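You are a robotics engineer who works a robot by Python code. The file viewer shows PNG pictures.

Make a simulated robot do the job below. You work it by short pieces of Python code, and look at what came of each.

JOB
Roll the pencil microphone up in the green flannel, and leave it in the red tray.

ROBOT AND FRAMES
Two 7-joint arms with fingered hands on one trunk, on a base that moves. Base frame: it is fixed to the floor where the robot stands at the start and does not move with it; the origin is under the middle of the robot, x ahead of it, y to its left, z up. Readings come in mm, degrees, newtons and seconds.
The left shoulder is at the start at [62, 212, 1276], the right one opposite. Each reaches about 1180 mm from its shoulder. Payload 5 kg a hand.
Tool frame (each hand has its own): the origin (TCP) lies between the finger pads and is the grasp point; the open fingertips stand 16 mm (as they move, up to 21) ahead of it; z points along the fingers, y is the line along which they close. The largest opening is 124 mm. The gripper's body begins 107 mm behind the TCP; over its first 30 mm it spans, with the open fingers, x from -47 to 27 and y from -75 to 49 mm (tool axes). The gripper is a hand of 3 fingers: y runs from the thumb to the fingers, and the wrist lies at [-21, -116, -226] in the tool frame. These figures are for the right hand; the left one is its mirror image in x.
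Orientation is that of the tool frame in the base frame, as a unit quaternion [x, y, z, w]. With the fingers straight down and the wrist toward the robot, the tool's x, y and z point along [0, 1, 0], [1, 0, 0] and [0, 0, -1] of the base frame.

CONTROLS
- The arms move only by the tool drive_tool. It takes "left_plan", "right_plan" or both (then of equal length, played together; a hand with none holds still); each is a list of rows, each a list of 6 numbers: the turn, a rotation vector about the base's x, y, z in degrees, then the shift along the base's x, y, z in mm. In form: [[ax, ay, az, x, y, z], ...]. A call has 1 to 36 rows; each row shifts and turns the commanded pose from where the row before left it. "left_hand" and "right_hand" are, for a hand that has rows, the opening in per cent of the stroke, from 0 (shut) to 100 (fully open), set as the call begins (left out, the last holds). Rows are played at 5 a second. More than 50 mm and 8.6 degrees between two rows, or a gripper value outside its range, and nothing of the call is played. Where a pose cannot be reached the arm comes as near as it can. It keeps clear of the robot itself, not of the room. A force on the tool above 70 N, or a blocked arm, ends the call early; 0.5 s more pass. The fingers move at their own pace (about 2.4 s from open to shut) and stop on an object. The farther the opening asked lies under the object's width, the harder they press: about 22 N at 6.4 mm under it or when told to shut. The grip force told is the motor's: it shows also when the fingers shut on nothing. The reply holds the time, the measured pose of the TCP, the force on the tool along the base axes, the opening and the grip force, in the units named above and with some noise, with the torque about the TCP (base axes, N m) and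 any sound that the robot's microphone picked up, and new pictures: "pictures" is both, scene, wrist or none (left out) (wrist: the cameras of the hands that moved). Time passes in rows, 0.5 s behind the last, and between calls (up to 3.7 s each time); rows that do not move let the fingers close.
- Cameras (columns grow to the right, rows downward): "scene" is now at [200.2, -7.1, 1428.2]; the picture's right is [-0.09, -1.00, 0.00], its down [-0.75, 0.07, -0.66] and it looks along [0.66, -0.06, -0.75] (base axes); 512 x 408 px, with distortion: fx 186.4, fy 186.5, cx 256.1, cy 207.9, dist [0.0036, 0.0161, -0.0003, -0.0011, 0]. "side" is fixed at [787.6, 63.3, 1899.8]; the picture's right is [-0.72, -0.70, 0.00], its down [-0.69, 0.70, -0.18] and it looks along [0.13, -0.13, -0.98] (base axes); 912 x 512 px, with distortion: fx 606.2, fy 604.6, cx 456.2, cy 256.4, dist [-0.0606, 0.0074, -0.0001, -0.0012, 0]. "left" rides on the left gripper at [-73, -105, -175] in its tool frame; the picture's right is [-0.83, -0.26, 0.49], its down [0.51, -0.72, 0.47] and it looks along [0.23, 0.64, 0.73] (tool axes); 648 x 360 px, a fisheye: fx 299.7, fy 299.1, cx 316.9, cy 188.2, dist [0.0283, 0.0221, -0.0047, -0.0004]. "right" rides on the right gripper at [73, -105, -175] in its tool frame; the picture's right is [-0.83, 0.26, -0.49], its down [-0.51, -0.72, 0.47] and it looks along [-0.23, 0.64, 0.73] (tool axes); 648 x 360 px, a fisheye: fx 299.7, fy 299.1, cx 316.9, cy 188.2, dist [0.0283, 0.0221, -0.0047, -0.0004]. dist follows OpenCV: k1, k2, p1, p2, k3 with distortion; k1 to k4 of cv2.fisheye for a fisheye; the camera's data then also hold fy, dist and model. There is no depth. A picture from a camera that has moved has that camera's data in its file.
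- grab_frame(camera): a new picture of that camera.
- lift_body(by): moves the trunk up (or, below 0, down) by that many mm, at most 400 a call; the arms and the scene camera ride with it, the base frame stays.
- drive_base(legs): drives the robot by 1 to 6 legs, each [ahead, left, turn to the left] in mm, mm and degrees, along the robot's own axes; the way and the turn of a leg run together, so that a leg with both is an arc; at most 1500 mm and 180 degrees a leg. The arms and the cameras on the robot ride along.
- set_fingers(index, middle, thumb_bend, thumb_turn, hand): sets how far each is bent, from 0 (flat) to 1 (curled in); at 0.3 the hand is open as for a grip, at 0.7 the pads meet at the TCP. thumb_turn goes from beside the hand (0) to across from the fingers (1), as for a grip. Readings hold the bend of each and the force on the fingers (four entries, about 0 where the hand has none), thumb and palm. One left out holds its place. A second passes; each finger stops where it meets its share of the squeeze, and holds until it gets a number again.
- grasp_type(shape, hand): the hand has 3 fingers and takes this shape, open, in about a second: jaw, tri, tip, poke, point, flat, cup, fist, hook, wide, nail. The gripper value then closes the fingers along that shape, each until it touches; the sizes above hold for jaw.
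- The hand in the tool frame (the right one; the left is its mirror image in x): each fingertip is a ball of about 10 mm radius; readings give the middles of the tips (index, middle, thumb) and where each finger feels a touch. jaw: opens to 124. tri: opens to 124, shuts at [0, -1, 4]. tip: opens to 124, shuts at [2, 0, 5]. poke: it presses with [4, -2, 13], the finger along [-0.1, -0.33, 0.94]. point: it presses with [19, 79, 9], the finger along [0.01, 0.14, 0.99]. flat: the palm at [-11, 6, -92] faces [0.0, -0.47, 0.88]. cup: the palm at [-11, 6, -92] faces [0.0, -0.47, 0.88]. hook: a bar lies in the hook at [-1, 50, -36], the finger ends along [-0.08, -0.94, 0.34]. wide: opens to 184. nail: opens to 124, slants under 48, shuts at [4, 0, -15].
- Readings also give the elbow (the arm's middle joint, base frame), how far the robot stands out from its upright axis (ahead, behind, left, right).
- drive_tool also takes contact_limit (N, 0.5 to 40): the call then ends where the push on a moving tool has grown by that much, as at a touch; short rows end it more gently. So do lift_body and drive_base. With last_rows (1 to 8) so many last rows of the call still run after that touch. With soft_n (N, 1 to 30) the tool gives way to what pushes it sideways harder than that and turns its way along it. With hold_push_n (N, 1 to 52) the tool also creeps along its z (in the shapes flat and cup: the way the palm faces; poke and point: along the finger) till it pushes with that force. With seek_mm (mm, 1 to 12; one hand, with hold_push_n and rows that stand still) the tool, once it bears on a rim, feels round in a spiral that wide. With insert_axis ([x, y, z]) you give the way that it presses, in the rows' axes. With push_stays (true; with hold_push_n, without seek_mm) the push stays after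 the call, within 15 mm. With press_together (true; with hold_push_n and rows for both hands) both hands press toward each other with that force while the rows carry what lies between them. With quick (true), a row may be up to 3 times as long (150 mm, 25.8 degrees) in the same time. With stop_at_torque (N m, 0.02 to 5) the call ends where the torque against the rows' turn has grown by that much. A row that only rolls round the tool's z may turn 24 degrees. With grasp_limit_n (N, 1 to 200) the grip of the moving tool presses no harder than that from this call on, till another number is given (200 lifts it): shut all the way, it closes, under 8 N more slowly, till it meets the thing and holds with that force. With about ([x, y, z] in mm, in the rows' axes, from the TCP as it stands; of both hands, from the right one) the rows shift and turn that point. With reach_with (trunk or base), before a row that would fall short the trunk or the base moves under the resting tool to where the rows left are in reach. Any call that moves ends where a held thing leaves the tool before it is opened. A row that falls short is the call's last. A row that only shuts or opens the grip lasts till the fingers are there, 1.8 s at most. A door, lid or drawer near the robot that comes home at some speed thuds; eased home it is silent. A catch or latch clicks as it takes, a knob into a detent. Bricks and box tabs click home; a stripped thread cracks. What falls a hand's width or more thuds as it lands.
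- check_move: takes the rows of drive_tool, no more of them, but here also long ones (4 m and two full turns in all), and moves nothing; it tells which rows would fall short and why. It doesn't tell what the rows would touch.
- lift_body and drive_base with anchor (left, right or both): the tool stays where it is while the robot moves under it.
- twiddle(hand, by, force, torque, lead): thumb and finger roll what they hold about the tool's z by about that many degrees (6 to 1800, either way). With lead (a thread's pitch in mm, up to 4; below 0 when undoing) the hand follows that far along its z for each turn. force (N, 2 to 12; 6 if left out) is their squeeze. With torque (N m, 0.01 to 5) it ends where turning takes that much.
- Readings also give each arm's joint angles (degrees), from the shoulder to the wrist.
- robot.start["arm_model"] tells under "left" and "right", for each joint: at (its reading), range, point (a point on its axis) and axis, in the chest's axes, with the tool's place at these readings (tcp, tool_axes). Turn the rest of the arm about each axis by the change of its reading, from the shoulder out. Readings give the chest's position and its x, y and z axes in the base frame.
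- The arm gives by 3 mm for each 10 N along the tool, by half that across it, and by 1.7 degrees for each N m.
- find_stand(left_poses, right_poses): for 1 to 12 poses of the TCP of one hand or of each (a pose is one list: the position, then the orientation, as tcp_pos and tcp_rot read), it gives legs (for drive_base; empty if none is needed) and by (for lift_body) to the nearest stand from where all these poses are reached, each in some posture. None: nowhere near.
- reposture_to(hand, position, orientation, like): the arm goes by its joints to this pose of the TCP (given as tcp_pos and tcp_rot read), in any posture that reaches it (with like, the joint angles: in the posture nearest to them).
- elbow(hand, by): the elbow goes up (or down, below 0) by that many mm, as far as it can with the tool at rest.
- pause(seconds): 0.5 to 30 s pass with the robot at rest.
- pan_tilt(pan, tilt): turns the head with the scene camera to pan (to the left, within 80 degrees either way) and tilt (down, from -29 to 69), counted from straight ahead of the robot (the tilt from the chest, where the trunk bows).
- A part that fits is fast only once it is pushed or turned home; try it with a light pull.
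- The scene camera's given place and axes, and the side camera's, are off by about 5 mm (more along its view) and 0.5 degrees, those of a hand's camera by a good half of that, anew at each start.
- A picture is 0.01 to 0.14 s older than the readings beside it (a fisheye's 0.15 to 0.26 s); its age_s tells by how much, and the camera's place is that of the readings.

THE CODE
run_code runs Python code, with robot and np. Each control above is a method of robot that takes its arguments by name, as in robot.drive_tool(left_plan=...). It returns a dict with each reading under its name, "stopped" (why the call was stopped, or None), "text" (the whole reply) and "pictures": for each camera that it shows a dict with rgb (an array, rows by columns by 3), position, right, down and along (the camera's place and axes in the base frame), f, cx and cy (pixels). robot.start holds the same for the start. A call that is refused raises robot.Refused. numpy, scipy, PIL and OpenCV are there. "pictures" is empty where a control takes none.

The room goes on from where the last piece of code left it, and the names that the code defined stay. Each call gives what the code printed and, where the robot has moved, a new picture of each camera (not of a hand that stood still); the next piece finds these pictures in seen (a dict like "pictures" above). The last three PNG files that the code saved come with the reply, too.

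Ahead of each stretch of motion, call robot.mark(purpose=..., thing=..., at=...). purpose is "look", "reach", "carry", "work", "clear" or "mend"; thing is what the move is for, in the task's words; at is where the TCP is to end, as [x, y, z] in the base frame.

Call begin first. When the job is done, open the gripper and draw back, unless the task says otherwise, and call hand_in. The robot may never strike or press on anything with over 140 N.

Request:
begin()

```text
The code runs in /workdir/runs/start0.
time_s: 0.0
left_tcp_pos: [624.6, 302.2, 1083.4]
left_tcp_rot: [0.707, 0.707, 0.0, 0.0]
left_ft_force: [0.3, 1.1, -0.7]
left_moment: [0.0, 0.01, 0.0]
left_gripper_width: 123.6
left_grip_force: 0.0
left_shape: jaw
left_bend: [0.3, 0.3, 0.3, 0.97]
left_finger forces: [0.1, 0.0, 0.0, 0.0, 0.1, 0.0]
left_fingertips: [[-8.9, 70.7, 3.6], [16.3, 71.3, 4.7], [-0.2, -71.6, 2.0]]
left_joint angles: [54.5, 33.0, -2.1, 129.1, 36.4, -115.2, 24.0]
left_elbow: [299.2, 469.1, 947.5]
right_tcp_pos: [665.0, -259.5, 1133.4]
right_tcp_rot: [0.707, 0.707, 0.0, 0.0]
right_ft_force: [0.5, -0.1, 0.5]
right_moment: [-0.03, -0.02, 0.04]
right_gripper_width: 123.4
right_grip_force: 0.0
right_shape: jaw
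right_bend: [0.3, 0.3, 0.3, 0.97]
right_finger forces: [0.1, 0.0, 0.0, 0.0, 0.1, 0.1]
right_fingertips: [[9.4, 71.0, 3.3], [-16.2, 71.7, 5.0], [0.0, -71.7, 2.4]]
right_joint angles: [82.4, 56.5, -40.0, 123.7, -123.4, 96.1, -130.4]
right_elbow: [317.1, -599.9, 1151.4]
trunk travel left (down, up): [-468.0, 96.0]
robot x, y, heading: [-5.4, -3.8, 0.4]
stands out: [761.0, 260.0, 561.0, 693.0]
chest position: [44.2, 0.2, 1283.4]
chest axes: [[0.9148, 0.0, -0.4038], [0.0, 1.0, 0.0], [0.4038, 0.0, 0.9148]]
head pan, tilt: [-5.1, 48.8]
at 0 s; pictures: scene, right, left, side
```

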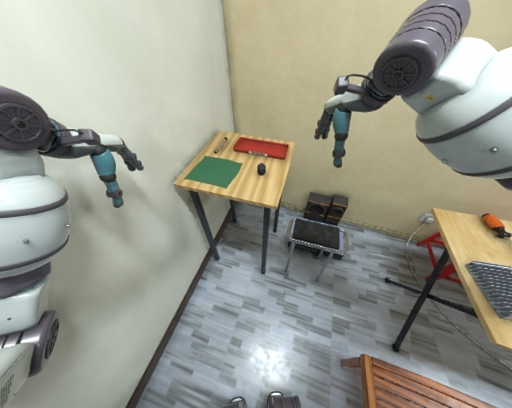

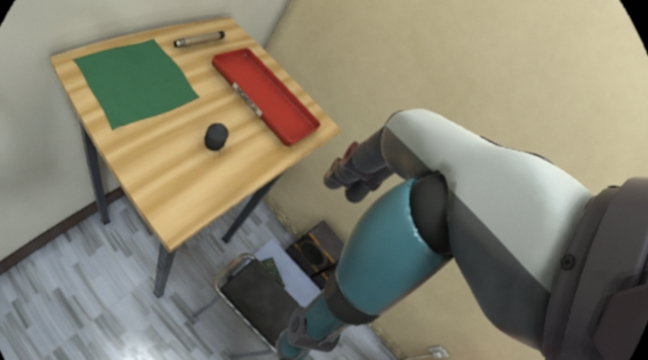

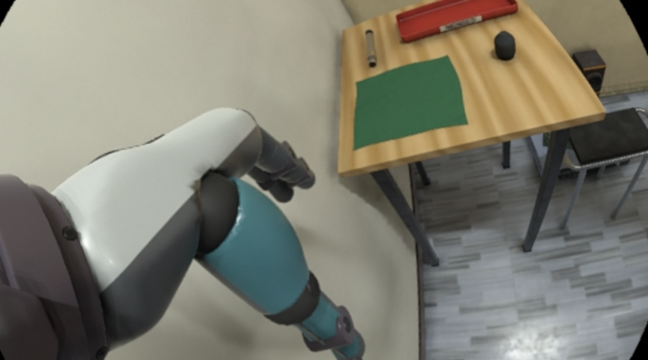

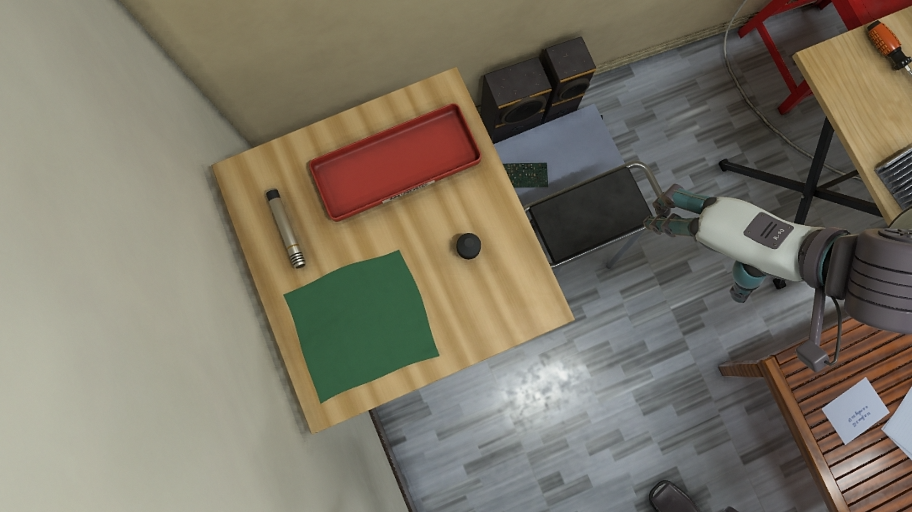

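```python
import numpy as np, cv2, json
from PIL import Image
print(robot.start.keys())
for k,v in robot.start.items():
    if k not in('pictures','text'): print(k, v)
for k,p in robot.start['pictures'].items():
    print(k,{a:(b if a!='rgb' else b.shape) for a,b in p.items()})
def up(img,box,s,name):
    x0,y0,x1,y1=box
    im=Image.fromarray(img[y0:y1,x0:x1]).resize(((x1-x0)*s,(y1-y0)*s),Image.BICUBIC); im.save(name)
P0=robot.start['pictures']
up(P0['side']['rgb'],(190,50,600,450),3,'a.png')
up(P0['scene']['rgb'],(160,110,320,290),6,'b.png')
```

```text
dict_keys(['stopped', 'text', 'time_s', 'left_tcp_pos', 'left_tcp_rot', 'left_ft_force', 'left_moment', 'left_gripper_width', 'left_grip_force', 'left_shape', 'left_bend', 'left_finger forces', 'left_fingertips', 'left_joint angles', 'left_elbow', 'right_tcp_pos', 'right_tcp_rot', 'right_ft_force', 'right_moment', 'right_gripper_width', 'right_grip_force', 'right_shape', 'right_bend', 'right_finger forces', 'right_fingertips', 'right_joint angles', 'right_elbow', 'trunk travel left (down, up)', 'robot x, y, heading', 'stands out', 'chest position', 'chest axes', 'head pan, tilt', 'pictures', 'arm_model'])
stopped None
time_s 0.0
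left_tcp_pos [624.6, 302.2, 1083.4]
left_tcp_rot [0.707, 0.707, 0.0, 0.0]
left_ft_force [0.3, 1.1, -0.7]
left_moment [0.0, 0.01, 0.0]
left_gripper_width 123.6
left_grip_force 0.0
left_shape jaw
left_bend [0.3, 0.3, 0.3, 0.97]
left_finger forces [0.1, 0.0, 0.0, 0.0, 0.1, 0.0]
left_fingertips [[-8.9, 70.7, 3.6], [16.3, 71.3, 4.7], [-0.2, -71.6, 2.0]]
left_joint angles [54.5, 33.0, -2.1, 129.1, 36.4, -115.2, 24.0]
left_elbow [299.2, 469.1, 947.5]
right_tcp_pos [665.0, -259.5, 1133.4]
right_tcp_rot [0.707, 0.707, 0.0, 0.0]
right_ft_force [0.5, -0.1, 0.5]
right_moment [-0.03, -0.02, 0.04]
right_gripper_width 123.4
right_grip_force 0.0
right_shape jaw
right_bend [0.3, 0.3, 0.3, 0.97]
right_finger forces [0.1, 0.0, 0.0, 0.0, 0.1, 0.1]
right_fingertips [[9.4, 71.0, 3.3], [-16.2, 71.7, 5.0], [0.0, -71.7, 2.4]]
right_joint angles [82.4, 56.5, -40.0, 123.7, -123.4, 96.1, -130.4]
right_elbow [317.1, -599.9, 1151.4]
trunk travel left (down, up) [-468.0, 96.0]
robot x, y, heading [-5.4, -3.8, 0.4]
stands out [761.0, 260.0, 561.0, 693.0]
chest position [44.2, 0.2, 1283.4]
chest axes [[0.9148, 0.0, -0.4038], [0.0, 1.0, 0.0], [0.4038, 0.0, 0.9148]]
head pan, tilt [-5.1, 48.8]
arm_model {'left': {'at': [54.53, 33.03, -2.15, 129.13, 36.42, -115.17, 24.02], 'range': [[-66.0, 170.0], [-23.0, 147.0], [-147.0, 147.0], [2.0, 144.0], [-164.0, 164.0], [-115.0, 115.0], [-172.0, 172.0]], 'point': [[20.0, 127.9, 0.0], [20.0, 211.7, 0.0], [118.0, 290.0, -69.8], [368.1, 471.4, -203.9], [405.1, 433.8, -68.0], [414.6, 323.2, 211.0], [462.6, 323.2, 184.2]], 'axis': [[0.0, -1.0, 0.0], [0.5803, 0.0, 0.8144], [-0.6828, -0.5451, 0.4865], [0.4219, -0.8378, -0.3466], [-0.0318, 0.3684, -0.9291], [-0.1984, -0.9134, -0.3554], [-0.8731, -0.0001, 0.4876]], 'slides': [False, False, False, False, False, False, False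], 'tcp': [611.6, 301.9, 51.5], 'tool_axes': [[-0.0001, 1.0, 0.0], [0.9148, 0.0001, 0.4039], [0.4039, 0.0, -0.9148]]}, 'right': {'at': [82.43, 56.47, -39.95, 123.68, -123.36, 96.05, -130.4], 'range': [[-66.0, 170.0], [-23.0, 147.0], [-147.0, 147.0], [2.0, 144.0], [-164.0, 164.0], [-115.0, 115.0], [-172.0, 172.0]], 'point': [[20.0, -128.0, 0.0], [20.0, -211.7, 0.0], [98.6, -331.4, -10.4], [304.6, -597.8, -10.1], [364.9, -508.6, 88.3], [431.6, -281.2, 272.7], [479.6, -281.2, 245.9]], 'axis': [[0.0, -1.0, 0.0], [-0.1317, 0.0, -0.9913], [0.5475, -0.8336, -0.0727], [-0.5489, -0.4234, 0.7207], [0.222, 0.7574, 0.614], [-0.3712, 0.648, -0.6651], [0.8732, 0.0, -0.4874]], 'slides': [False, False, False, False, False, False, False], 'tcp': [628.6, -259.8, 113.2], 'tool_axes': [[0.0, 1.0, -0.0001], [0.9148, 0.0, 0.404], [0.404, -0.0001, -0.9148]]}}
scene {'position': array([ 200.2,   -7.1, 1428.2]), 'right': array([-0.0885, -0.9961,  0.    ]), 'down': array([-0.749 ,  0.0665, -0.6593]), 'along': array([ 0.6567, -0.0583, -0.7519]), 'f': 186.4, 'cx': 256.1, 'cy': 207.9, 'fy': 186.5, 'dist': array([ 0.0036,  0.0161, -0.0003, -0.0011,  0.    ]), 'model': 'radial', 'age_s': 0.093, 'rgb': (408, 512, 3)}
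right {'position': array([ 559.9, -186.5, 1310.4]), 'right': array([ 0.2615, -0.8308,  0.4915]), 'down': array([-0.7218, -0.5063, -0.4718]), 'along': array([ 0.6408, -0.2314, -0.7321]), 'f': 299.7, 'cx': 316.9, 'cy': 188.2, 'fy': 299.1, 'dist': array([ 0.0283,  0.0221, -0.0047, -0.0004]), 'model': 'fisheye', 'age_s': 0.186, 'rgb': (360, 648, 3)}
left {'position': array([ 520.2,  227.9, 1258.5]), 'right': array([-0.2633, -0.8298, -0.4921]), 'down': array([-0.7216,  0.508 , -0.4703]), 'along': array([ 0.6403,  0.2313, -0.7325]), 'f': 299.7, 'cx': 316.9, 'cy': 188.2, 'fy': 299.1, 'dist': array([ 0.0283,  0.0221, -0.0047, -0.0004]), 'model': 'fisheye', 'age_s': 0.222, 'rgb': (360, 648, 3)}
side {'position': array([ 787.6,   63.3, 1899.8]), 'right': array([-0.7151, -0.699 ,  0.    ]), 'down': array([-0.6875,  0.7033, -0.1809]), 'along': array([ 0.1264, -0.1293, -0.9835]), 'f': 606.2, 'cx': 456.2, 'cy': 256.4, 'fy': 604.6, 'dist': array([-0.0606,  0.0074, -0.0001, -0.0012,  0.    ]), 'model': 'radial', 'age_s': 0.074, 'rgb': (512, 912, 3)}
at 0 s; pictures: a.png, b.png
```

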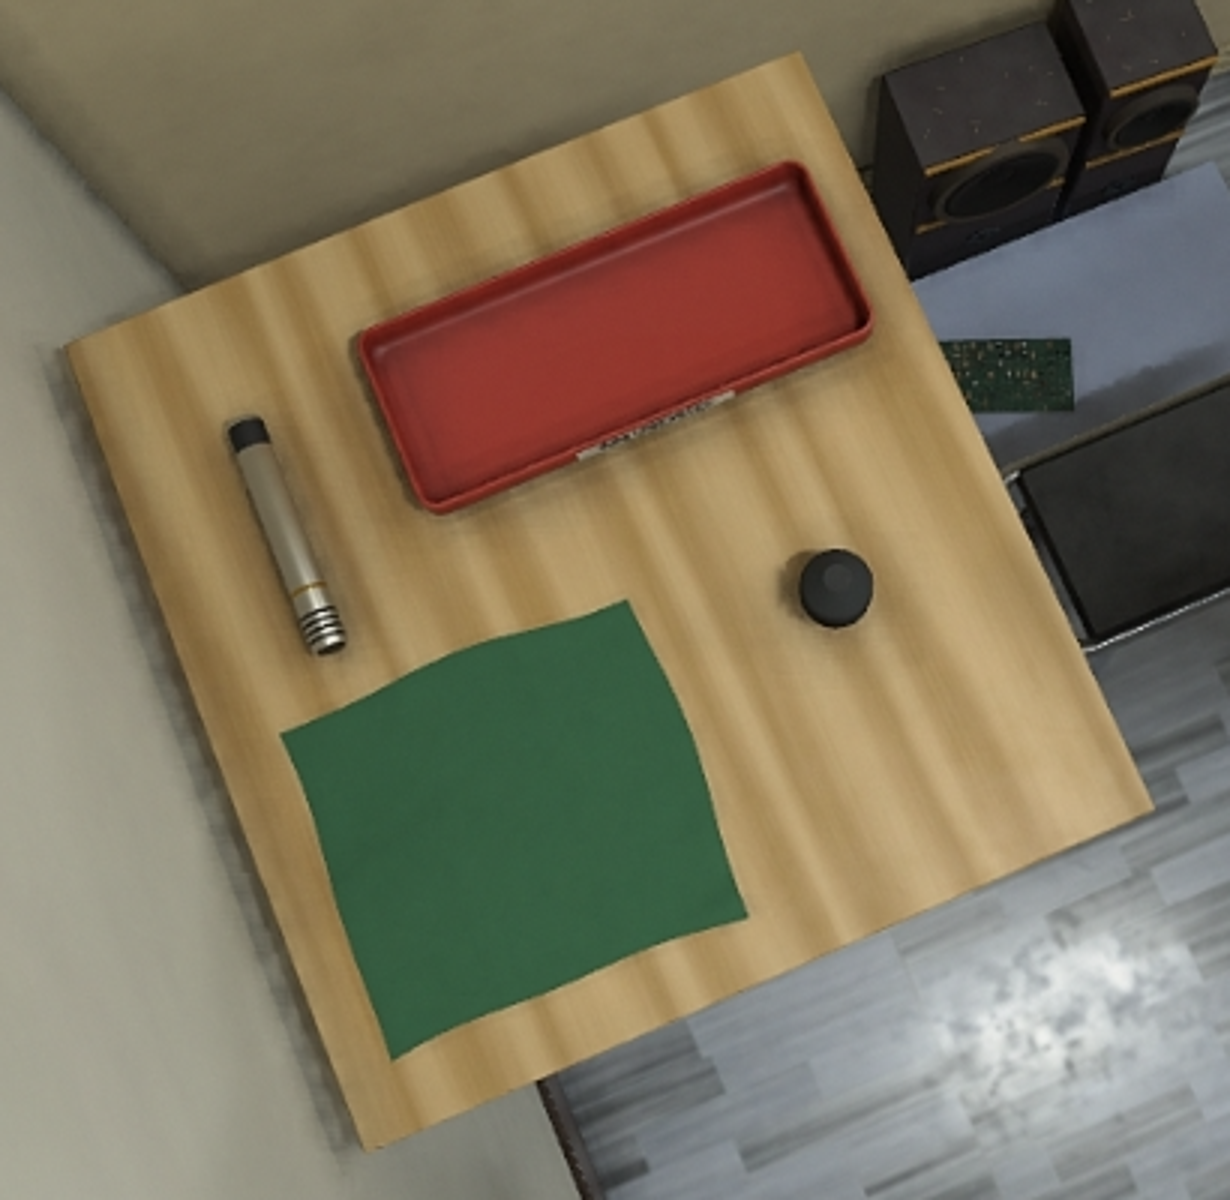

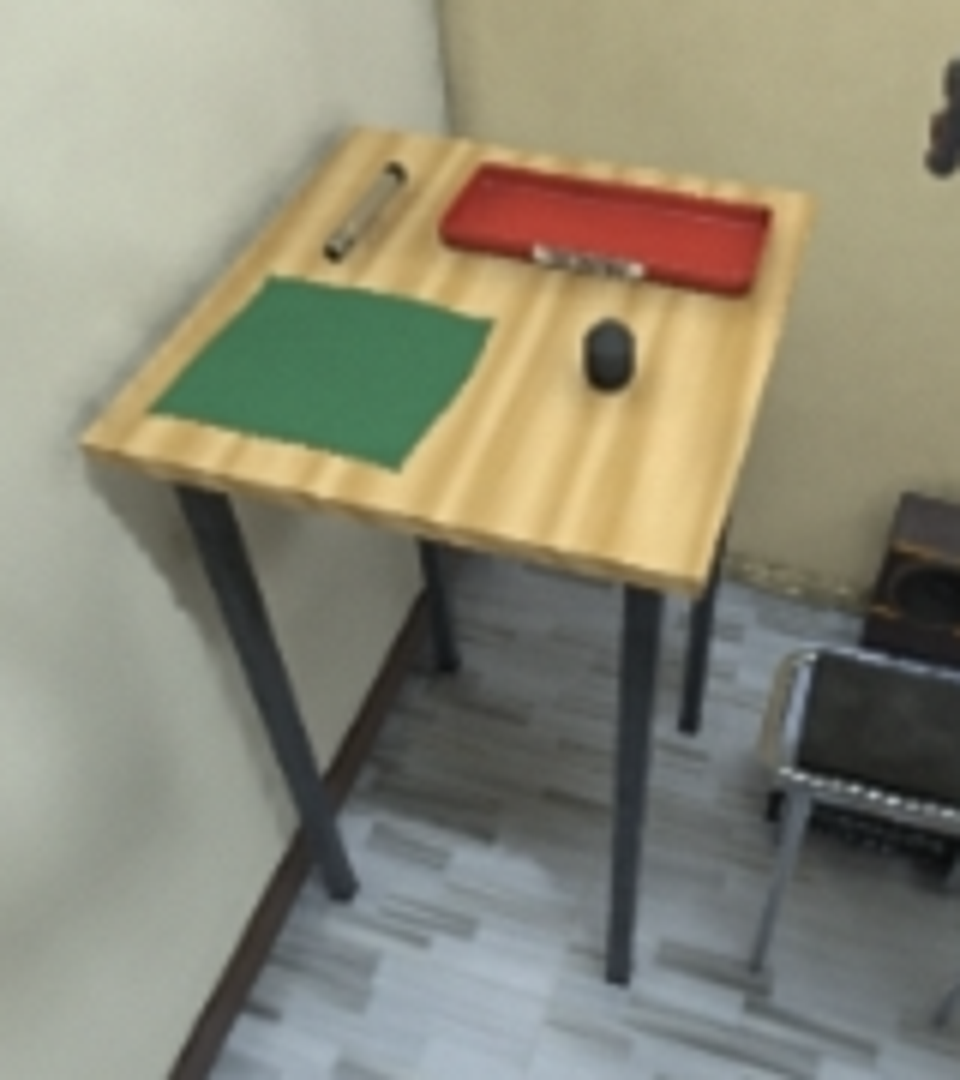

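```python
from scipy.spatial.transform import Rotation as Rot
from scipy.optimize import least_squares
np.set_printoptions(precision=1,suppress=True,linewidth=160)
def Kof(p): return np.array([[p['f'],0,p['cx']],[0,p.get('fy',p['f']),p['cy']],[0,0,1.]])
def ray(p,uv):
    pt=np.array(uv,float).reshape(1,1,2)
    if p['model']=='fisheye': n=cv2.fisheye.undistortPoints(pt,Kof(p),np.array(p['dist'],float)[:4])[0,0]
    else: n=cv2.undistortPointsIter(pt,Kof(p),np.array(p['dist'],float),None,None,(3,50,1e-9))[0,0] if hasattr(cv2,'undistortPointsIter') else cv2.undistortPoints(pt,Kof(p),np.array(p['dist'],float))[0,0]
    d=n[0]*np.array(p['right'])+n[1]*np.array(p['down'])+np.array(p['along'])
    return np.array(p['position'],float), d/np.linalg.norm(d)
def onz(p,uv,z):
    o,d=ray(p,uv); return o+d*(z-o[2])/d[2]
def proj(p,X):
    X=np.atleast_2d(np.array(X,float))-np.array(p['position'])
    c=np.stack([X@np.array(p['right']),X@np.array(p['down']),X@np.array(p['along'])],1)
    if p['model']=='fisheye':
        r=np.hypot(c[:,0],c[:,1]); th=np.arctan2(r,c[:,2]); k=p['dist']
        td=th*(1+k[0]*th**2+k[1]*th**4+k[2]*th**6+k[3]*th**8)
        return np.stack([p['f']*td*c[:,0]/np.maximum(r,1e-9)+p['cx'],p['fy']*td*c[:,1]/np.maximum(r,1e-9)+p['cy']],1)
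    return cv2.projectPoints(c.reshape(-1,1,3),np.zeros(3),np.zeros(3),Kof(p),np.array(p['dist'],float))[0][:,0]
def tri(obs):
    A=np.zeros((3,3));b=np.zeros(3);rs=[]
    for p,uv in obs:
        o,d=ray(p,uv);M=np.eye(3)-np.outer(d,d);A+=M;b+=M@o;rs.append((o,M))
    X=np.linalg.solve(A,b)
    return X,[round(float(np.linalg.norm(M@(X-o))),1) for o,M in rs]
up(P0['left']['rgb'],(320,0,620,200),4,'a.png')
up(P0['right']['rgb'],(40,0,360,270),4,'b.png')
```

```text
at 0 s; pictures: a.png, b.png
```

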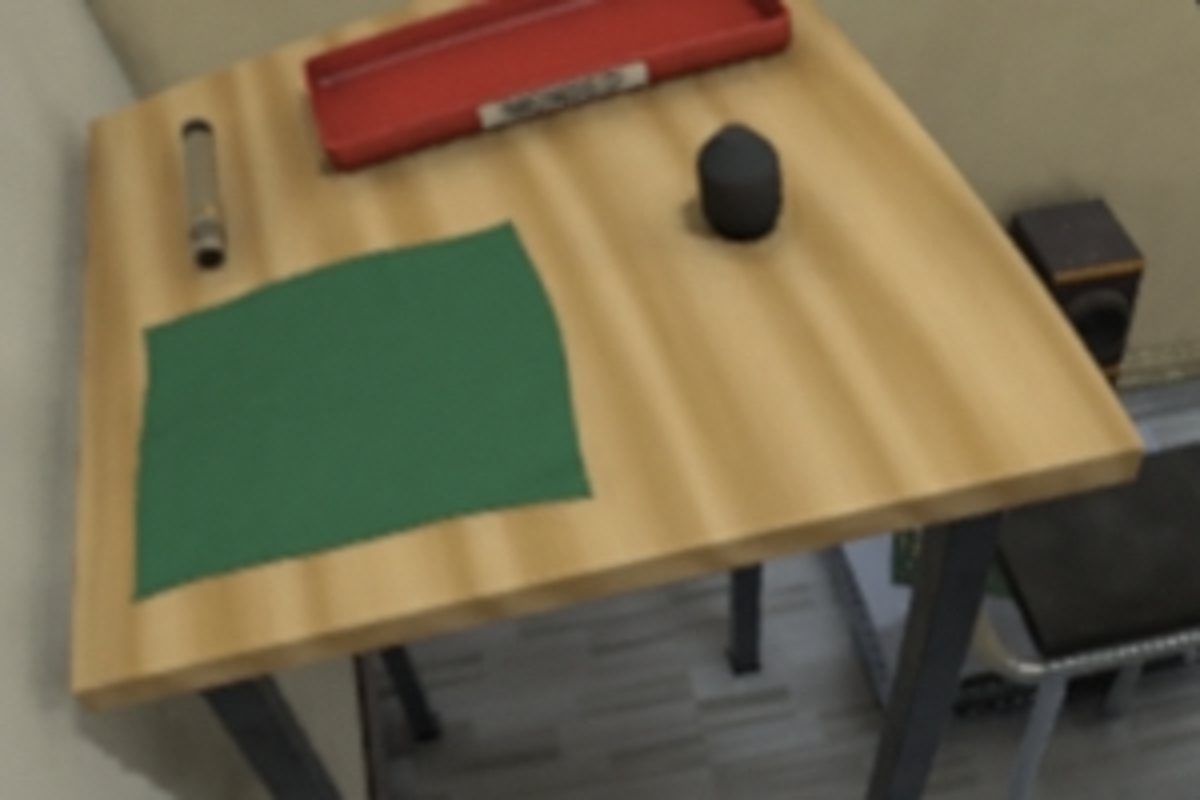

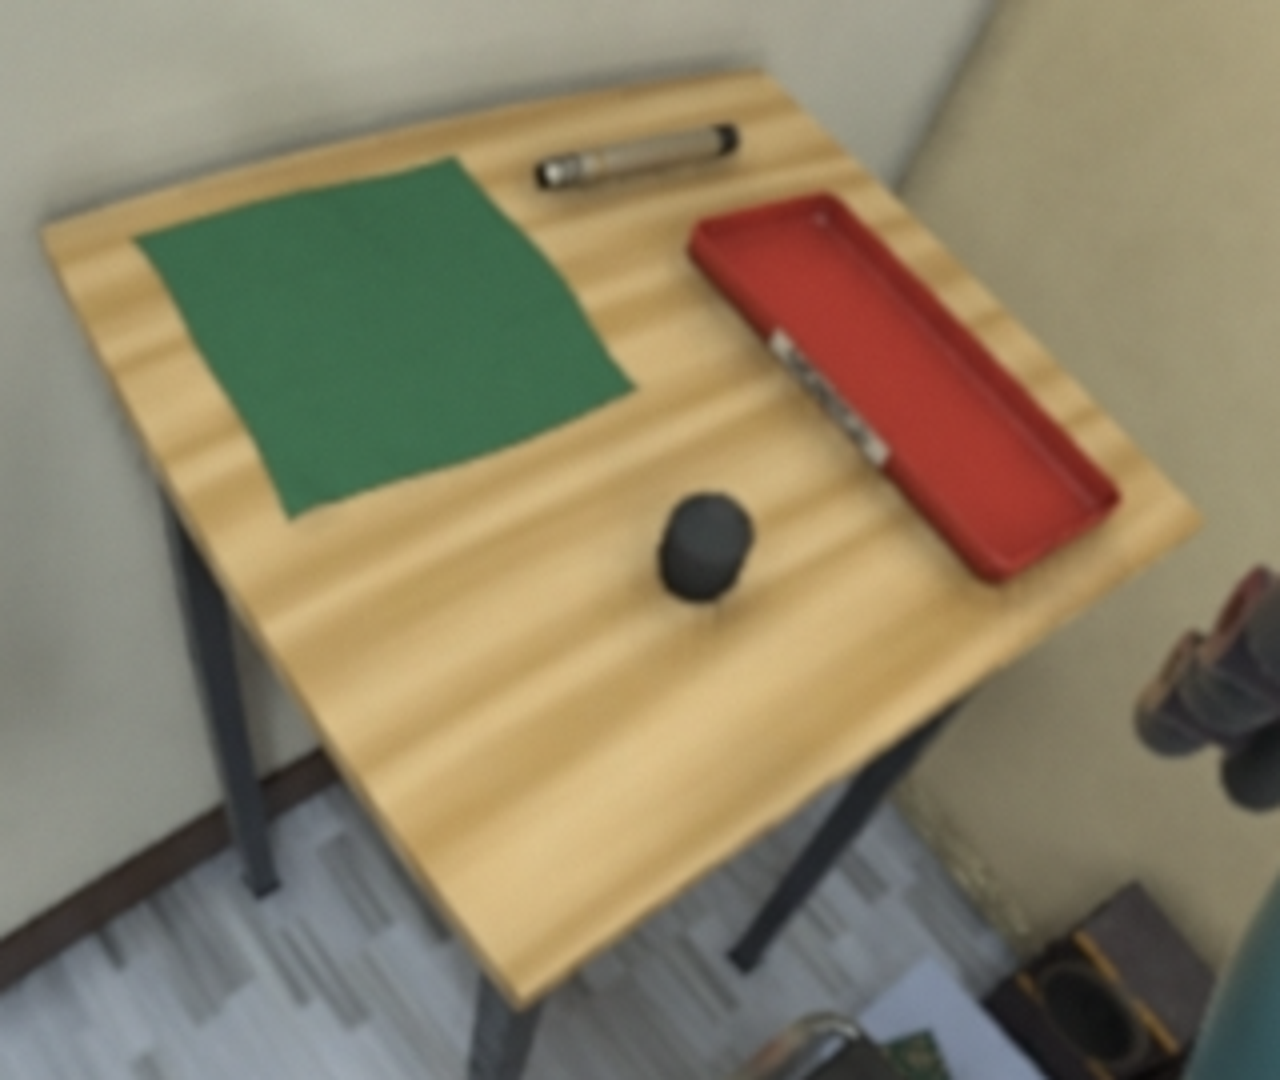

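```python
def S(u,v): return (P0['side'],(190+(u+.5)/3-.5,50+(v+.5)/3-.5))
def C(u,v): return (P0['scene'],(160+(u+.5)/6-.5,110+(v+.5)/6-.5))
def L(u,v): return (P0['left'],(320+(u+.5)/4-.5,(v+.5)/4-.5))
def R(u,v): return (P0['right'],(40+(u+.5)/4-.5,(v+.5)/4-.5))
pts={
'T_nl':[S(368,1152),C(80,441),L(74,692),R(41,233)],
'T_nr':[S(1155,806),C(699,582),L(1143,447),R(520,1000)],
'T_fl':[S(66,347),C(355,128),L(91,124),R(762,69)],
'T_fr':[S(800,52),C(820,196),R(1206,517)],
'c_nl':[S(392,1061),C(149,412),L(135,602),R(134,238)],
'c_nr':[S(748,916),C(399,471),L(594,497),R(291,520)],
'c_fl':[S(281,734),C(270,277),L(145,329),R(456,156)],
'c_fr':[S(627,599),C(495,320),L(511,220),R(637,388)],
'mic_head':[S(328,648),C(333,253),L(209,258),R(541,176)],
'mic_tail':[S(245,422),C(398,169),L(197,128),R(734,138)],
'foam_top':[S(838,578),C(609,328),L(737,135),R(716,517)],
'tray_nl':[S(432,510),C(441,228),L(331,153),R(692,240)],
'tray_nr':[S(872,328),C(750,283),R(1000,574)],
'tray_fl':[S(360,335),C(482,166),L(306,62),R(829,195)],
'tray_fr':[S(800,161),C(772,207),R(1120,494)],
}
W={}
for k,o in pts.items():
    X,e=tri(o);W[k]=X;print(k,X,e)
for a,b in [('T_nl','T_nr'),('T_nl','T_fl'),('T_nr','T_fr'),('c_nl','c_nr'),('c_fl','c_fr'),('c_nl','c_fl'),('c_nr','c_fr'),('mic_head','mic_tail'),('tray_nl','tray_nr'),('tray_nl','tray_fl')]:
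    d=W[b]-W[a];print(a,b,np.linalg.norm(d).round(1),np.degrees(np.arctan2(d[1],d[0])).round(1))
```

```text
T_nl [885.4 310.9 850.9] [2.7, 7.6, 3.7, 6.2]
T_nr [ 701.8 -139.1  848.1] [3.2, 5.4, 2.9, 4.8]
T_fl [1363.6  116.6  850.9] [2.6, 13.2, 6.4, 9.2]
T_fr [1171.  -330.7  863.4] [1.2, 5.4, 6.1]
c_nl [912.4 265.  853.3] [3.8, 6.0, 3.7, 6.5]
c_nr [825.8  68.2 853.4] [2.8, 6.3, 3.7, 6.1]
c_fl [1092.5  184.   853.7] [2.3, 8.8, 4.4, 6.8]
c_fr [1004.8  -12.2  855.8] [2.0, 8.0, 4.1, 6.1]
mic_head [1106.6  128.9  863.5] [2.0, 8.8, 5.0, 6.0]
mic_tail [1241.8   70.9  866.4] [2.5, 11.5, 5.4, 8.0]
foam_top [918.5 -99.8 903.2] [1.4, 7.9, 2.8, 6.3]
tray_nl [1121.5   29.9  871.2] [2.8, 11.6, 3.9, 9.4]
tray_nr [1011.4 -229.4  877.2] [2.5, 5.0, 6.5]
tray_fl [1227.3  -11.7  875.1] [1.5, 10.7, 5.1, 6.2]
tray_fr [1112.2 -269.3  887.7] [0.2, 6.5, 6.6]
T_nl T_nr 486.0 -112.2
T_nl T_fl 516.2 -22.1
T_nr T_fr 507.1 -22.2
c_nl c_nr 215.0 -113.7
c_fl c_fr 215.0 -114.1
c_nl c_fl 197.5 -24.2
c_nr c_fr 196.3 -24.2
mic_head mic_tail 147.2 -23.2
tray_nl tray_nr 281.8 -113.0
tray_nl tray_fl 113.8 -21.5
at 0 s; pictures: none, as the robot has not moved
```

```python
ang=np.radians(-22.2)
eu=np.array([np.cos(ang),np.sin(ang),0]); ev=np.array([-np.sin(ang),np.cos(ang),0]); ez=np.array([0,0,1.])
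O=np.array([885.4,310.9,0])
def toT(X): X=np.array(X,float)-O; return np.array([X@eu,X@ev,X[2]])
def toB(u,v,z): return O+u*eu+v*ev+z*ez
for k in W: print(k,toT(W[k]))
up(P0['scene']['rgb'],(0,0,512,408),3,'a.png')
up(P0['side']['rgb'],(300,200,912,512),2,'b.png')
up(P0['left']['rgb'],(0,0,648,360),2,'c.png')
```

```text
T_nl [ -0.    0.  850.9]
T_nr [   0.1 -486.   848.1]
T_fl [516.2   0.8 850.9]
T_fr [ 506.9 -486.2  863.4]
c_nl [ 42.3 -32.3 853.3]
c_nr [  36.5 -247.2  853.4]
c_fl [239.7 -39.2 853.7]
c_fr [ 232.7 -254.1  855.8]
mic_head [273.6 -84.9 863.5]
mic_tail [420.7 -87.5 866.4]
foam_top [ 185.8 -367.7  903.2]
tray_nl [ 324.8 -170.9  871.2]
tray_nr [ 320.9 -452.6  877.2]
tray_fl [ 438.4 -169.5  875.1]
tray_fr [ 429.2 -451.5  887.7]
at 0 s; pictures: a.png, b.png, c.png
```

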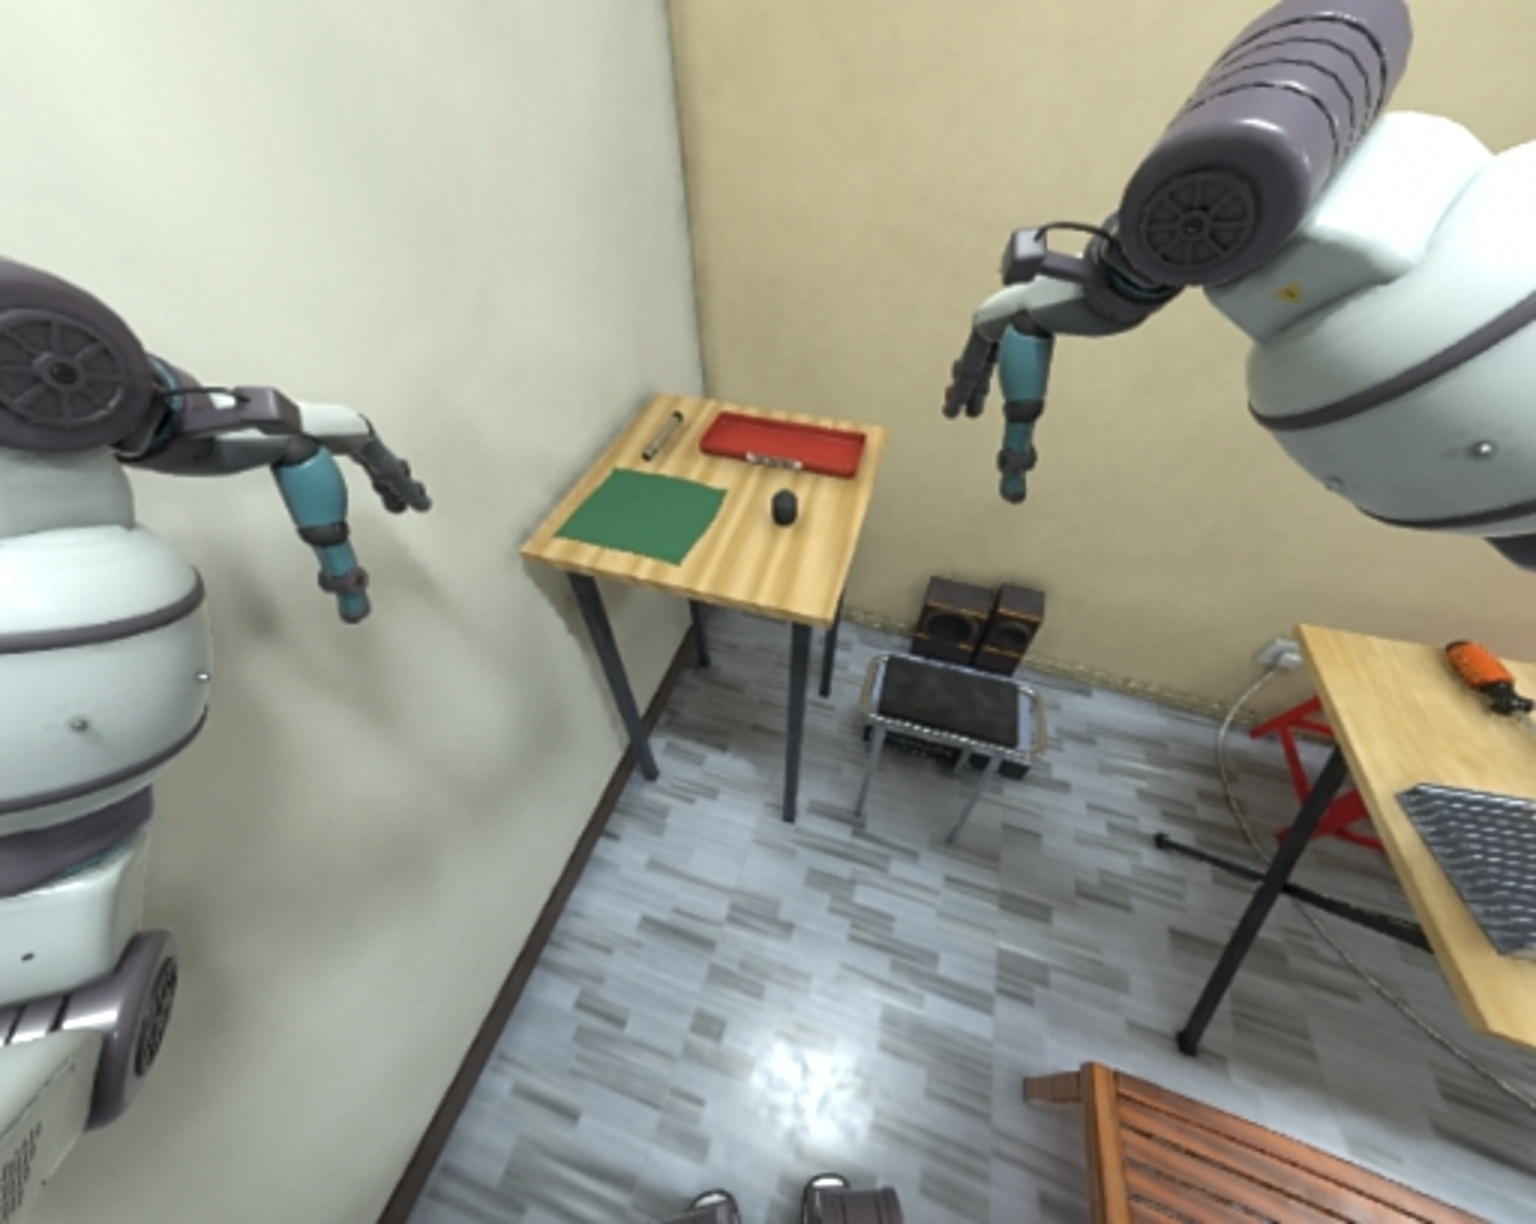

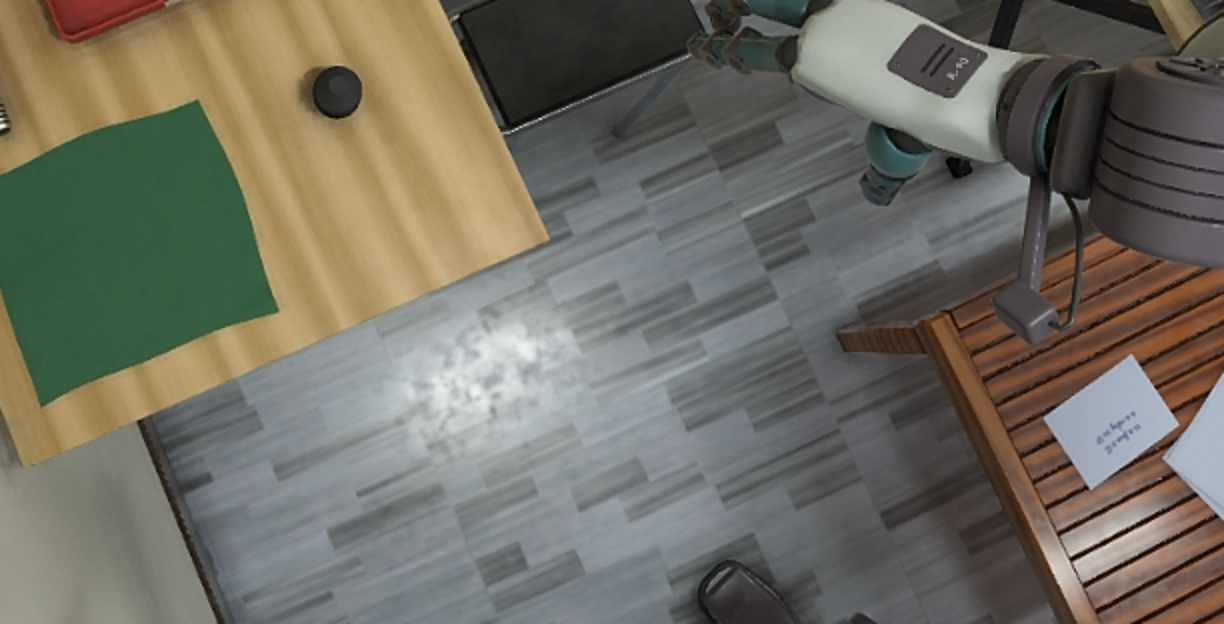

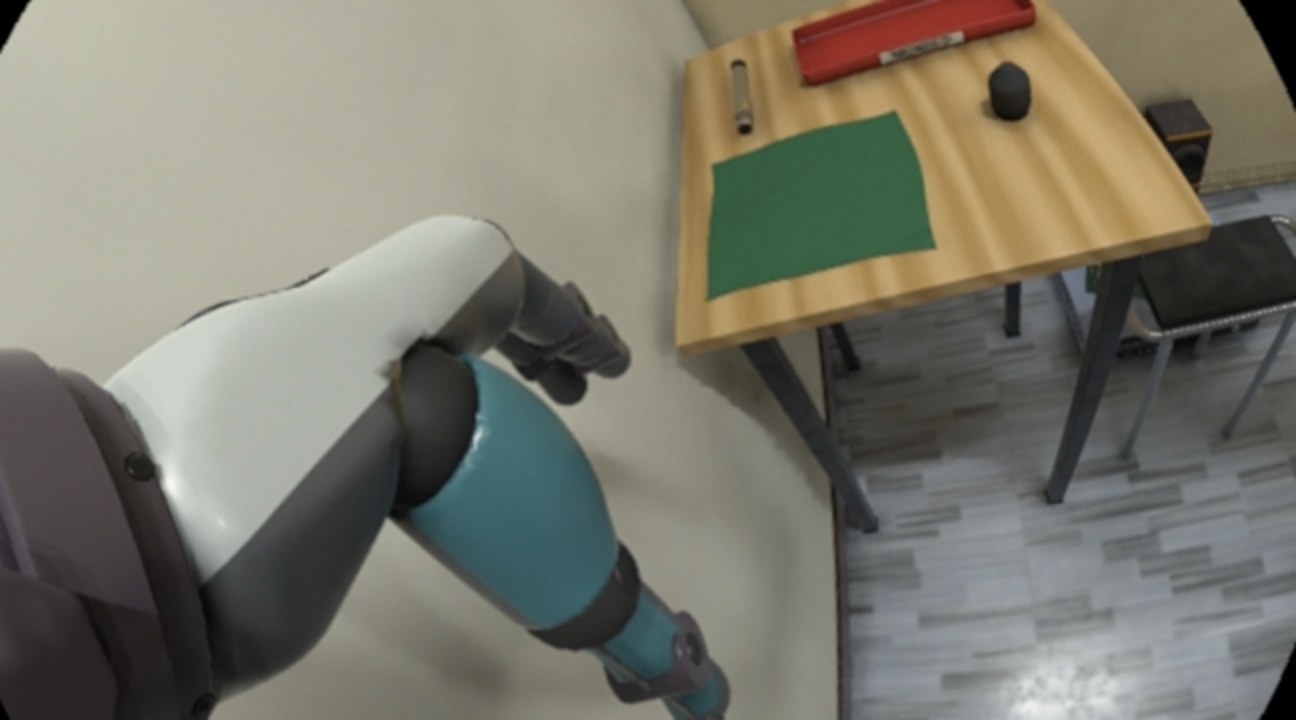

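```python
sc=P0['scene']; sd=P0['side']
for uv in [(405,1222),(520,990),(620,800),(680,670)]:
    print('baseboard foot',toT(onz(sc,(uv[0]/3,uv[1]/3),0)))
for uv in [(230,622),(150,420)]:
    print('baseboard foot side',toT(onz(sd,(300+uv[0]/2,200+uv[1]/2),0)))
for uv in [(852,700),(846,440)]:
    print('baseboard foot left',toT(onz(P0['left'],(uv[0]/2,uv[1]/2),0)))
X,e=tri([(sc,(1087/3,1064/3)),(sd,(300+922/2,200+322/2))]);print('bench corner',X,toT(X),e)
print('bench edge',toT(onz(sd,(300+1065/2,200+622/2),X[2])),toT(onz(sc,(1090/3,1222/3),X[2])))
print('bench leg',toT(onz(sc,(1026/3,1085/3),0)))
for n,uv in dict(leg_nl=(650,778),leg_nr=(790,820),stool1=(858,817),stool2=(950,842),t2leg=(1187,1052),t2foot=(1160,843),foot=(825,1176),footl=(712,1190)).items():
    X=onz(sc,(uv[0]/3,uv[1]/3),0);print(n,X,toT(X))
print('robot',toT([-5.4,-3.8,0]),'elbowL',toT(robot.start['left_elbow']))
print('back wall',toT(onz(sc,(1100/3,690/3),0)))
AM=robot.start['arm_model']
def fk(side,q):
    m=AM[side]; Rm=np.eye(3); t=np.zeros(3); pts=[]
    for i in range(7):
        p=np.array(m['point'][i]); a=np.array(m['axis'][i]); a=a/np.linalg.norm(a)
        pts.append(Rm@p+t)
        Ri=Rot.from_rotvec(a*np.radians(q[i]-m['at'][i])).as_matrix()
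        t=Rm@(p-Ri@p)+t; Rm=Rm@Ri
    return Rm@np.array(m['tcp'])+t, Rm@np.array(m['tool_axes']).T, np.array(pts)
CP=np.array(robot.start['chest position']); CA=np.array(robot.start['chest axes']).T
for s in('left','right'):
    p,Rm,pp=fk(s,AM[s]['at']); print(s,CP+CA@p,'\n',(pp@CA.T+CP))
    Rt=CA@Rm; print('joint pts in tool',((pp@CA.T+CP)-(CP+CA@p))@Rt); print('j7 axis in tool', np.round(np.array(AM[s]['axis'][6])@Rm*100))
```

```text
baseboard foot [-806.7    7.9    0. ]
baseboard foot [-472.9   16.1    0. ]
baseboard foot [-29.    8.5   0. ]
baseboard foot [414.   25.2   0. ]
baseboard foot side [-339.2   16.     0. ]
baseboard foot side [-17.1  13.    0. ]
baseboard foot left [-306.     6.5    0. ]
baseboard foot left [260.7  -9.7   0. ]
bench corner [ 223.4 -505.2  315.7] [ -304.5 -1005.7   315.7] [1.2, 1.2]
bench edge [ -719.6 -1000.1   315.7] [-474.9 -994.1  315.7]
bench leg [ -315.2 -1020.4     0. ]
leg_nl [917.7 253.6   0. ] [ 51.5 -40.8   0. ]
leg_nr [ 767.5 -114.2    0. ] [  51.5 -438.2    0. ]
stool1 [ 759.7 -291.7    0. ] [ 111.3 -605.4    0. ]
stool2 [ 675.8 -511.     0. ] [ 116.5 -840.2    0. ]
t2leg [ 234.7 -854.9    0. ] [ -161.9 -1325.3     0. ]
t2foot [  629.8 -1035.      0. ] [  271.9 -1342.7     0. ]
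foot [ 118.9 -103.6    0. ] [-553.1 -673.4    0. ]
footl [120.3  99.6   0. ] [-628.5 -484.7    0. ]
robot [-705.9 -628.     0. ] elbowL [-602.5  -75.   947.5]
back wall [  723.7 -1238.5     0. ]
left [ 624.5  302.1 1083.5] 
 [[  62.5  128.1 1275.3]
 [  62.5  211.9 1275.3]
 [ 124.   290.2 1171.9]
 [ 298.6  471.6  948.2]
 [ 387.3  434.  1057.6]
 [ 508.7  323.4 1309. ]
 [ 541.8  323.4 1265.1]]
joint pts in tool [[-173.9 -562.  -191.8]
 [ -90.1 -562.  -191.8]
 [ -11.9 -500.5  -88.4]
 [ 169.5 -325.9  135.3]
 [ 131.9 -237.1   25.9]
 [  21.3 -115.8 -225.5]
 [  21.3  -82.7 -181.6]]
j7 axis in tool [ -0. -60. -80.]
right [ 665.  -259.6 1133.1] 
 [[  62.5 -127.8 1275.3]
 [  62.5 -211.5 1275.3]
 [ 130.2 -331.2 1234.1]
 [ 318.8 -597.6 1151.2]
 [ 413.7 -508.4 1216.8]
 [ 549.1 -281.  1358.6]
 [ 582.2 -281.  1314.7]]
joint pts in tool [[ 131.8 -602.4 -142.3]
 [  48.1 -602.4 -142.3]
 [ -71.6 -534.7 -101. ]
 [-338.  -346.2  -18.1]
 [-248.8 -251.3  -83.7]
 [ -21.4 -115.8 -225.5]
 [ -21.4  -82.7 -181.6]]
j7 axis in tool [ 0. 60. 80.]
at 0 s; pictures: none, as the robot has not moved
```

```python
def Rz(d): return Rot.from_euler('z',d,degrees=True).as_matrix()
RT=np.stack([eu,ev,ez],1)
Rdown=np.array([[0,1,0],[1,0,0],[0,0,-1.]]).T
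def ori(yaw=0,pitch=0):
    # yaw from table u, pitch>0 = fingers swing forward/up
    return RT@Rz(yaw)@Rot.from_euler('y',-pitch,degrees=True).as_matrix()@Rdown
R0=np.array(robot.start['robot x, y, heading'])
def chest(cu,cv,h,dz=0):
    c=toB(cu,cv,0); Rh=Rz(h-22.2)
    return c+Rh@np.array([49.6,3.7*0,1283.4+dz]), Rh@CA
def ik(side,ch,pos,Rm,q0,w=0.02):
    cp,ca=ch; pt=ca.T@(pos-cp); Rt=ca.T@Rm
    rg=np.array(AM[side]['range'])
    def f(q):
        p,Rq,_=fk(side,q)
        return np.r_[p-pt,Rot.from_matrix(Rq@Rt.T).as_rotvec()*300,w*(q-q0)]
    r=least_squares(f,np.clip(q0,rg[:,0]+2.1,rg[:,1]-2.1),bounds=(rg[:,0]+2,rg[:,1]-2))
    return r.x,np.linalg.norm(r.fun[:6]),(fk(side,r.x)[2]@ca.T+cp)
tipF=np.array([-4,131,-20.])
def flatpose(u,tilt=10):
    Rm=ori(0,28-tilt); return toB(u,-141,885)-Rm@tipF,Rm
poses=[('micup',toB(347,-86,950),ori(90)),('mic',toB(347,-86,862),ori(90)),('mid',toB(220,-120,930),ori(45)),('place',toB(100,-141,864),ori(0)),('pinch',toB(45,-141,864),ori(0)),
 ('flat0',*flatpose(110)),('flat1',*flatpose(330)),('grab',toB(245,-141,866),ori(0)),('tray',toB(380,-312,868),ori(0))]
for st in [(-450,-450,0),(-450,-480,20),(-400,-450,10),(-480,-480,35),(-400,-560,35),(-400,-420,-10)]:
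    ch=chest(*st); q=np.array(AM['right']['at']); print(st)
    for n,p,Rm in poses:
        q,e,pp=ik('right',ch,p,Rm,q); print('  ',n,q.round(0),round(e,1),'elbow',toT(pp[3]).round(0))
```

```text
(-450, -450, 0)
   micup [ 126.   -6. -123.   76.  -90.   18. -170.] 114.8 elbow [  85. -586. 1354.]
   mic [ 122.   -9. -131.   71.  -90.   11. -170.] 110.0 elbow [  84. -556. 1317.]
   mid [ 128.   -4. -121.   89. -114.   36. -112.] 0.0 elbow [  83. -596. 1374.]
   place [ 125.  -15. -122.  100. -120.   72.  -53.] 0.0 elbow [  68. -513. 1348.]
   pinch [ 126.  -17. -121.  105. -120.   76.  -48.] 0.0 elbow [  62. -496. 1349.]
   flat0 [ 109.  -21. -123.  107. -143.  103.  -41.] 0.0 elbow [  51. -462. 1221.]
   flat1 [ 113.  -13. -124.   89. -144.   80.  -55.] 0.0 elbow [  77. -524. 1250.]
   grab [ 115.   -7. -114.   83. -126.   71.  -76.] 0.0 elbow [  88. -567. 1267.]
   tray [ 116.    8. -116.   81. -125.   58.  -89.] 0.0 elbow [  96. -699. 1279.]
(-450, -480, 20)
   micup [ 126.   16. -124.   82.  -90.   22. -170.] 86.5 elbow [ 155. -596. 1358.]
   mic [ 123.   12. -132.   78.  -90.   13. -170.] 81.4 elbow [ 154. -564. 1326.]
   mid [ 125.   19. -119.   99. -123.   46. -104.] 0.0 elbow [ 158. -615. 1351.]
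   place [ 119.    7. -119.  107. -125.   83.  -50.] 0.0 elbow [ 144. -515. 1304.]
   pinch [ 119.    4. -118.  111. -124.   87.  -45.] 0.0 elbow [ 137. -493. 1300.]
   flat0 [ 114.  -10. -126.  111. -133.  104.  -29.] 0.0 elbow [  88. -395. 1257.]
   flat1 [ 119.    1. -131.   97. -139.   82.  -44.] 0.0 elbow [ 132. -478. 1294.]
   grab [ 121.   10. -123.   93. -122.   70.  -64.] 0.0 elbow [ 150. -542. 1319.]
   tray [ 124.   28. -128.   93. -125.   58.  -76.] 0.0 elbow [ 161. -692. 1333.]
(-400, -450, 10)
   micup [ 126.    7. -122.   85.  -90.   22. -170.] 79.1 elbow [ 173. -597. 1361.]
   mic [ 123.    3. -130.   80.  -90.   13. -170.] 73.6 elbow [ 173. -563. 1330.]
   mid [ 124.   10. -116.  102. -125.   48. -103.] 0.0 elbow [ 178. -618. 1343.]
   place [ 117.   -2. -116.  110. -127.   86.  -50.] 0.0 elbow [ 165. -516. 1286.]
   pinch [ 116.   -5. -116.  113. -126.   91.  -44.] 0.0 elbow [ 158. -492. 1279.]
   flat0 [ 112.  -19. -125.  113. -135.  108.  -29.] 0.0 elbow [ 108. -391. 1238.]
   flat1 [ 118.   -7. -129.  100. -140.   85.  -44.] 0.0 elbow [ 153. -478. 1286.]
   grab [ 120.    1. -120.   96. -124.   73.  -62.] 0.0 elbow [ 171. -545. 1312.]
   tray [ 123.   19. -126.   96. -127.   60.  -74.] 0.0 elbow [ 177. -697. 1331.]
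(-480, -480, 35)
   micup [ 131.   34. -132.   87.  -90.   20. -170.] 80.6 elbow [ 166. -585. 1374.]
   mic [ 127.   30. -138.   83.  -90.   11. -170.] 74.2 elbow [ 167. -549. 1344.]
   mid [ 128.   38. -124.  105. -126.   46. -102.] 0.0 elbow [ 170. -612. 1355.]
   place [ 121.   25. -122.  113. -127.   84.  -47.] 0.0 elbow [ 162. -503. 1309.]
   pinch [ 120.   22. -121.  117. -126.   88.  -42.] 0.0 elbow [ 156. -477. 1304.]
   flat0 [ 114.    8. -127.  117. -135.  107.  -26.] 0.0 elbow [ 110. -371. 1253.]
   flat1 [ 120.   20. -133.  103. -141.   85.  -42.] 0.0 elbow [ 153. -467. 1298.]
   grab [ 124.   29. -127.   99. -124.   71.  -61.] 0.0 elbow [ 167. -535. 1328.]
   tray [ 128.   47. -133.   98. -128.   58.  -75.] 0.0 elbow [ 167. -693. 1334.]
(-400, -560, 35)
   micup [ 125.   29. -120.   85.  -90.   28. -170.] 51.8 elbow [ 246. -617. 1339.]
   mic [ 121.   25. -128.   81.  -90.   19. -170.] 47.9 elbow [ 243. -586. 1312.]
   mid [ 123.   29. -116.  105. -128.   56.  -97.] 0.0 elbow [ 248. -615. 1326.]
   place [ 115.   14. -115.  108. -124.   92.  -45.] 0.0 elbow [ 214. -496. 1270.]
   pinch [ 114.   11. -114.  111. -123.   96.  -40.] 0.0 elbow [ 200. -468. 1261.]
   flat0 [ 110.   -3. -122.  108. -130.  111.  -27.] 0.0 elbow [ 131. -375. 1222.]
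   flat1 [ 116.   10. -127.   99. -137.   92.  -41.] 0.0 elbow [ 201. -470. 1270.]
   grab [ 119.   20. -119.   97. -123.   79.  -57.] 0.0 elbow [ 231. -541. 1298.]
   tray [ 123.   41. -126.  102. -129.   69.  -68.] 0.0 elbow [ 255. -717. 1315.]
(-400, -420, -10)
   micup [ 127.  -13. -121.   79.  -90.   18. -170.] 108.6 elbow [  98. -581. 1363.]
   mic [ 123.  -18. -130.   75.  -90.   10. -170.] 103.1 elbow [  98. -549. 1327.]
   mid [ 127.  -10. -117.   93. -117.   39. -110.] 0.0 elbow [ 100. -603. 1366.]
   place [ 123.  -21. -119.  104. -124.   76.  -53.] 0.0 elbow [  91. -519. 1329.]
   pinch [ 119.  -21. -116.  109. -126.   84.  -50.] 0.0 elbow [  93. -517. 1298.]
   flat0 [  93.  -21. -119.  111. -159.  113.  -56.] 1.8 elbow [  61. -512. 1107.]
   flat1 [ 101.  -14. -114.   93. -158.   89.  -67.] 0.0 elbow [  90. -570. 1158.]
   grab [ 102.  -11. -102.   87. -138.   82.  -83.] 0.0 elbow [  97. -596. 1176.]
   tray [ 105.    5. -101.   85. -135.   69.  -97.] 0.0 elbow [  95. -730. 1196.]
at 0 s; pictures: none, as the robot has not moved
```

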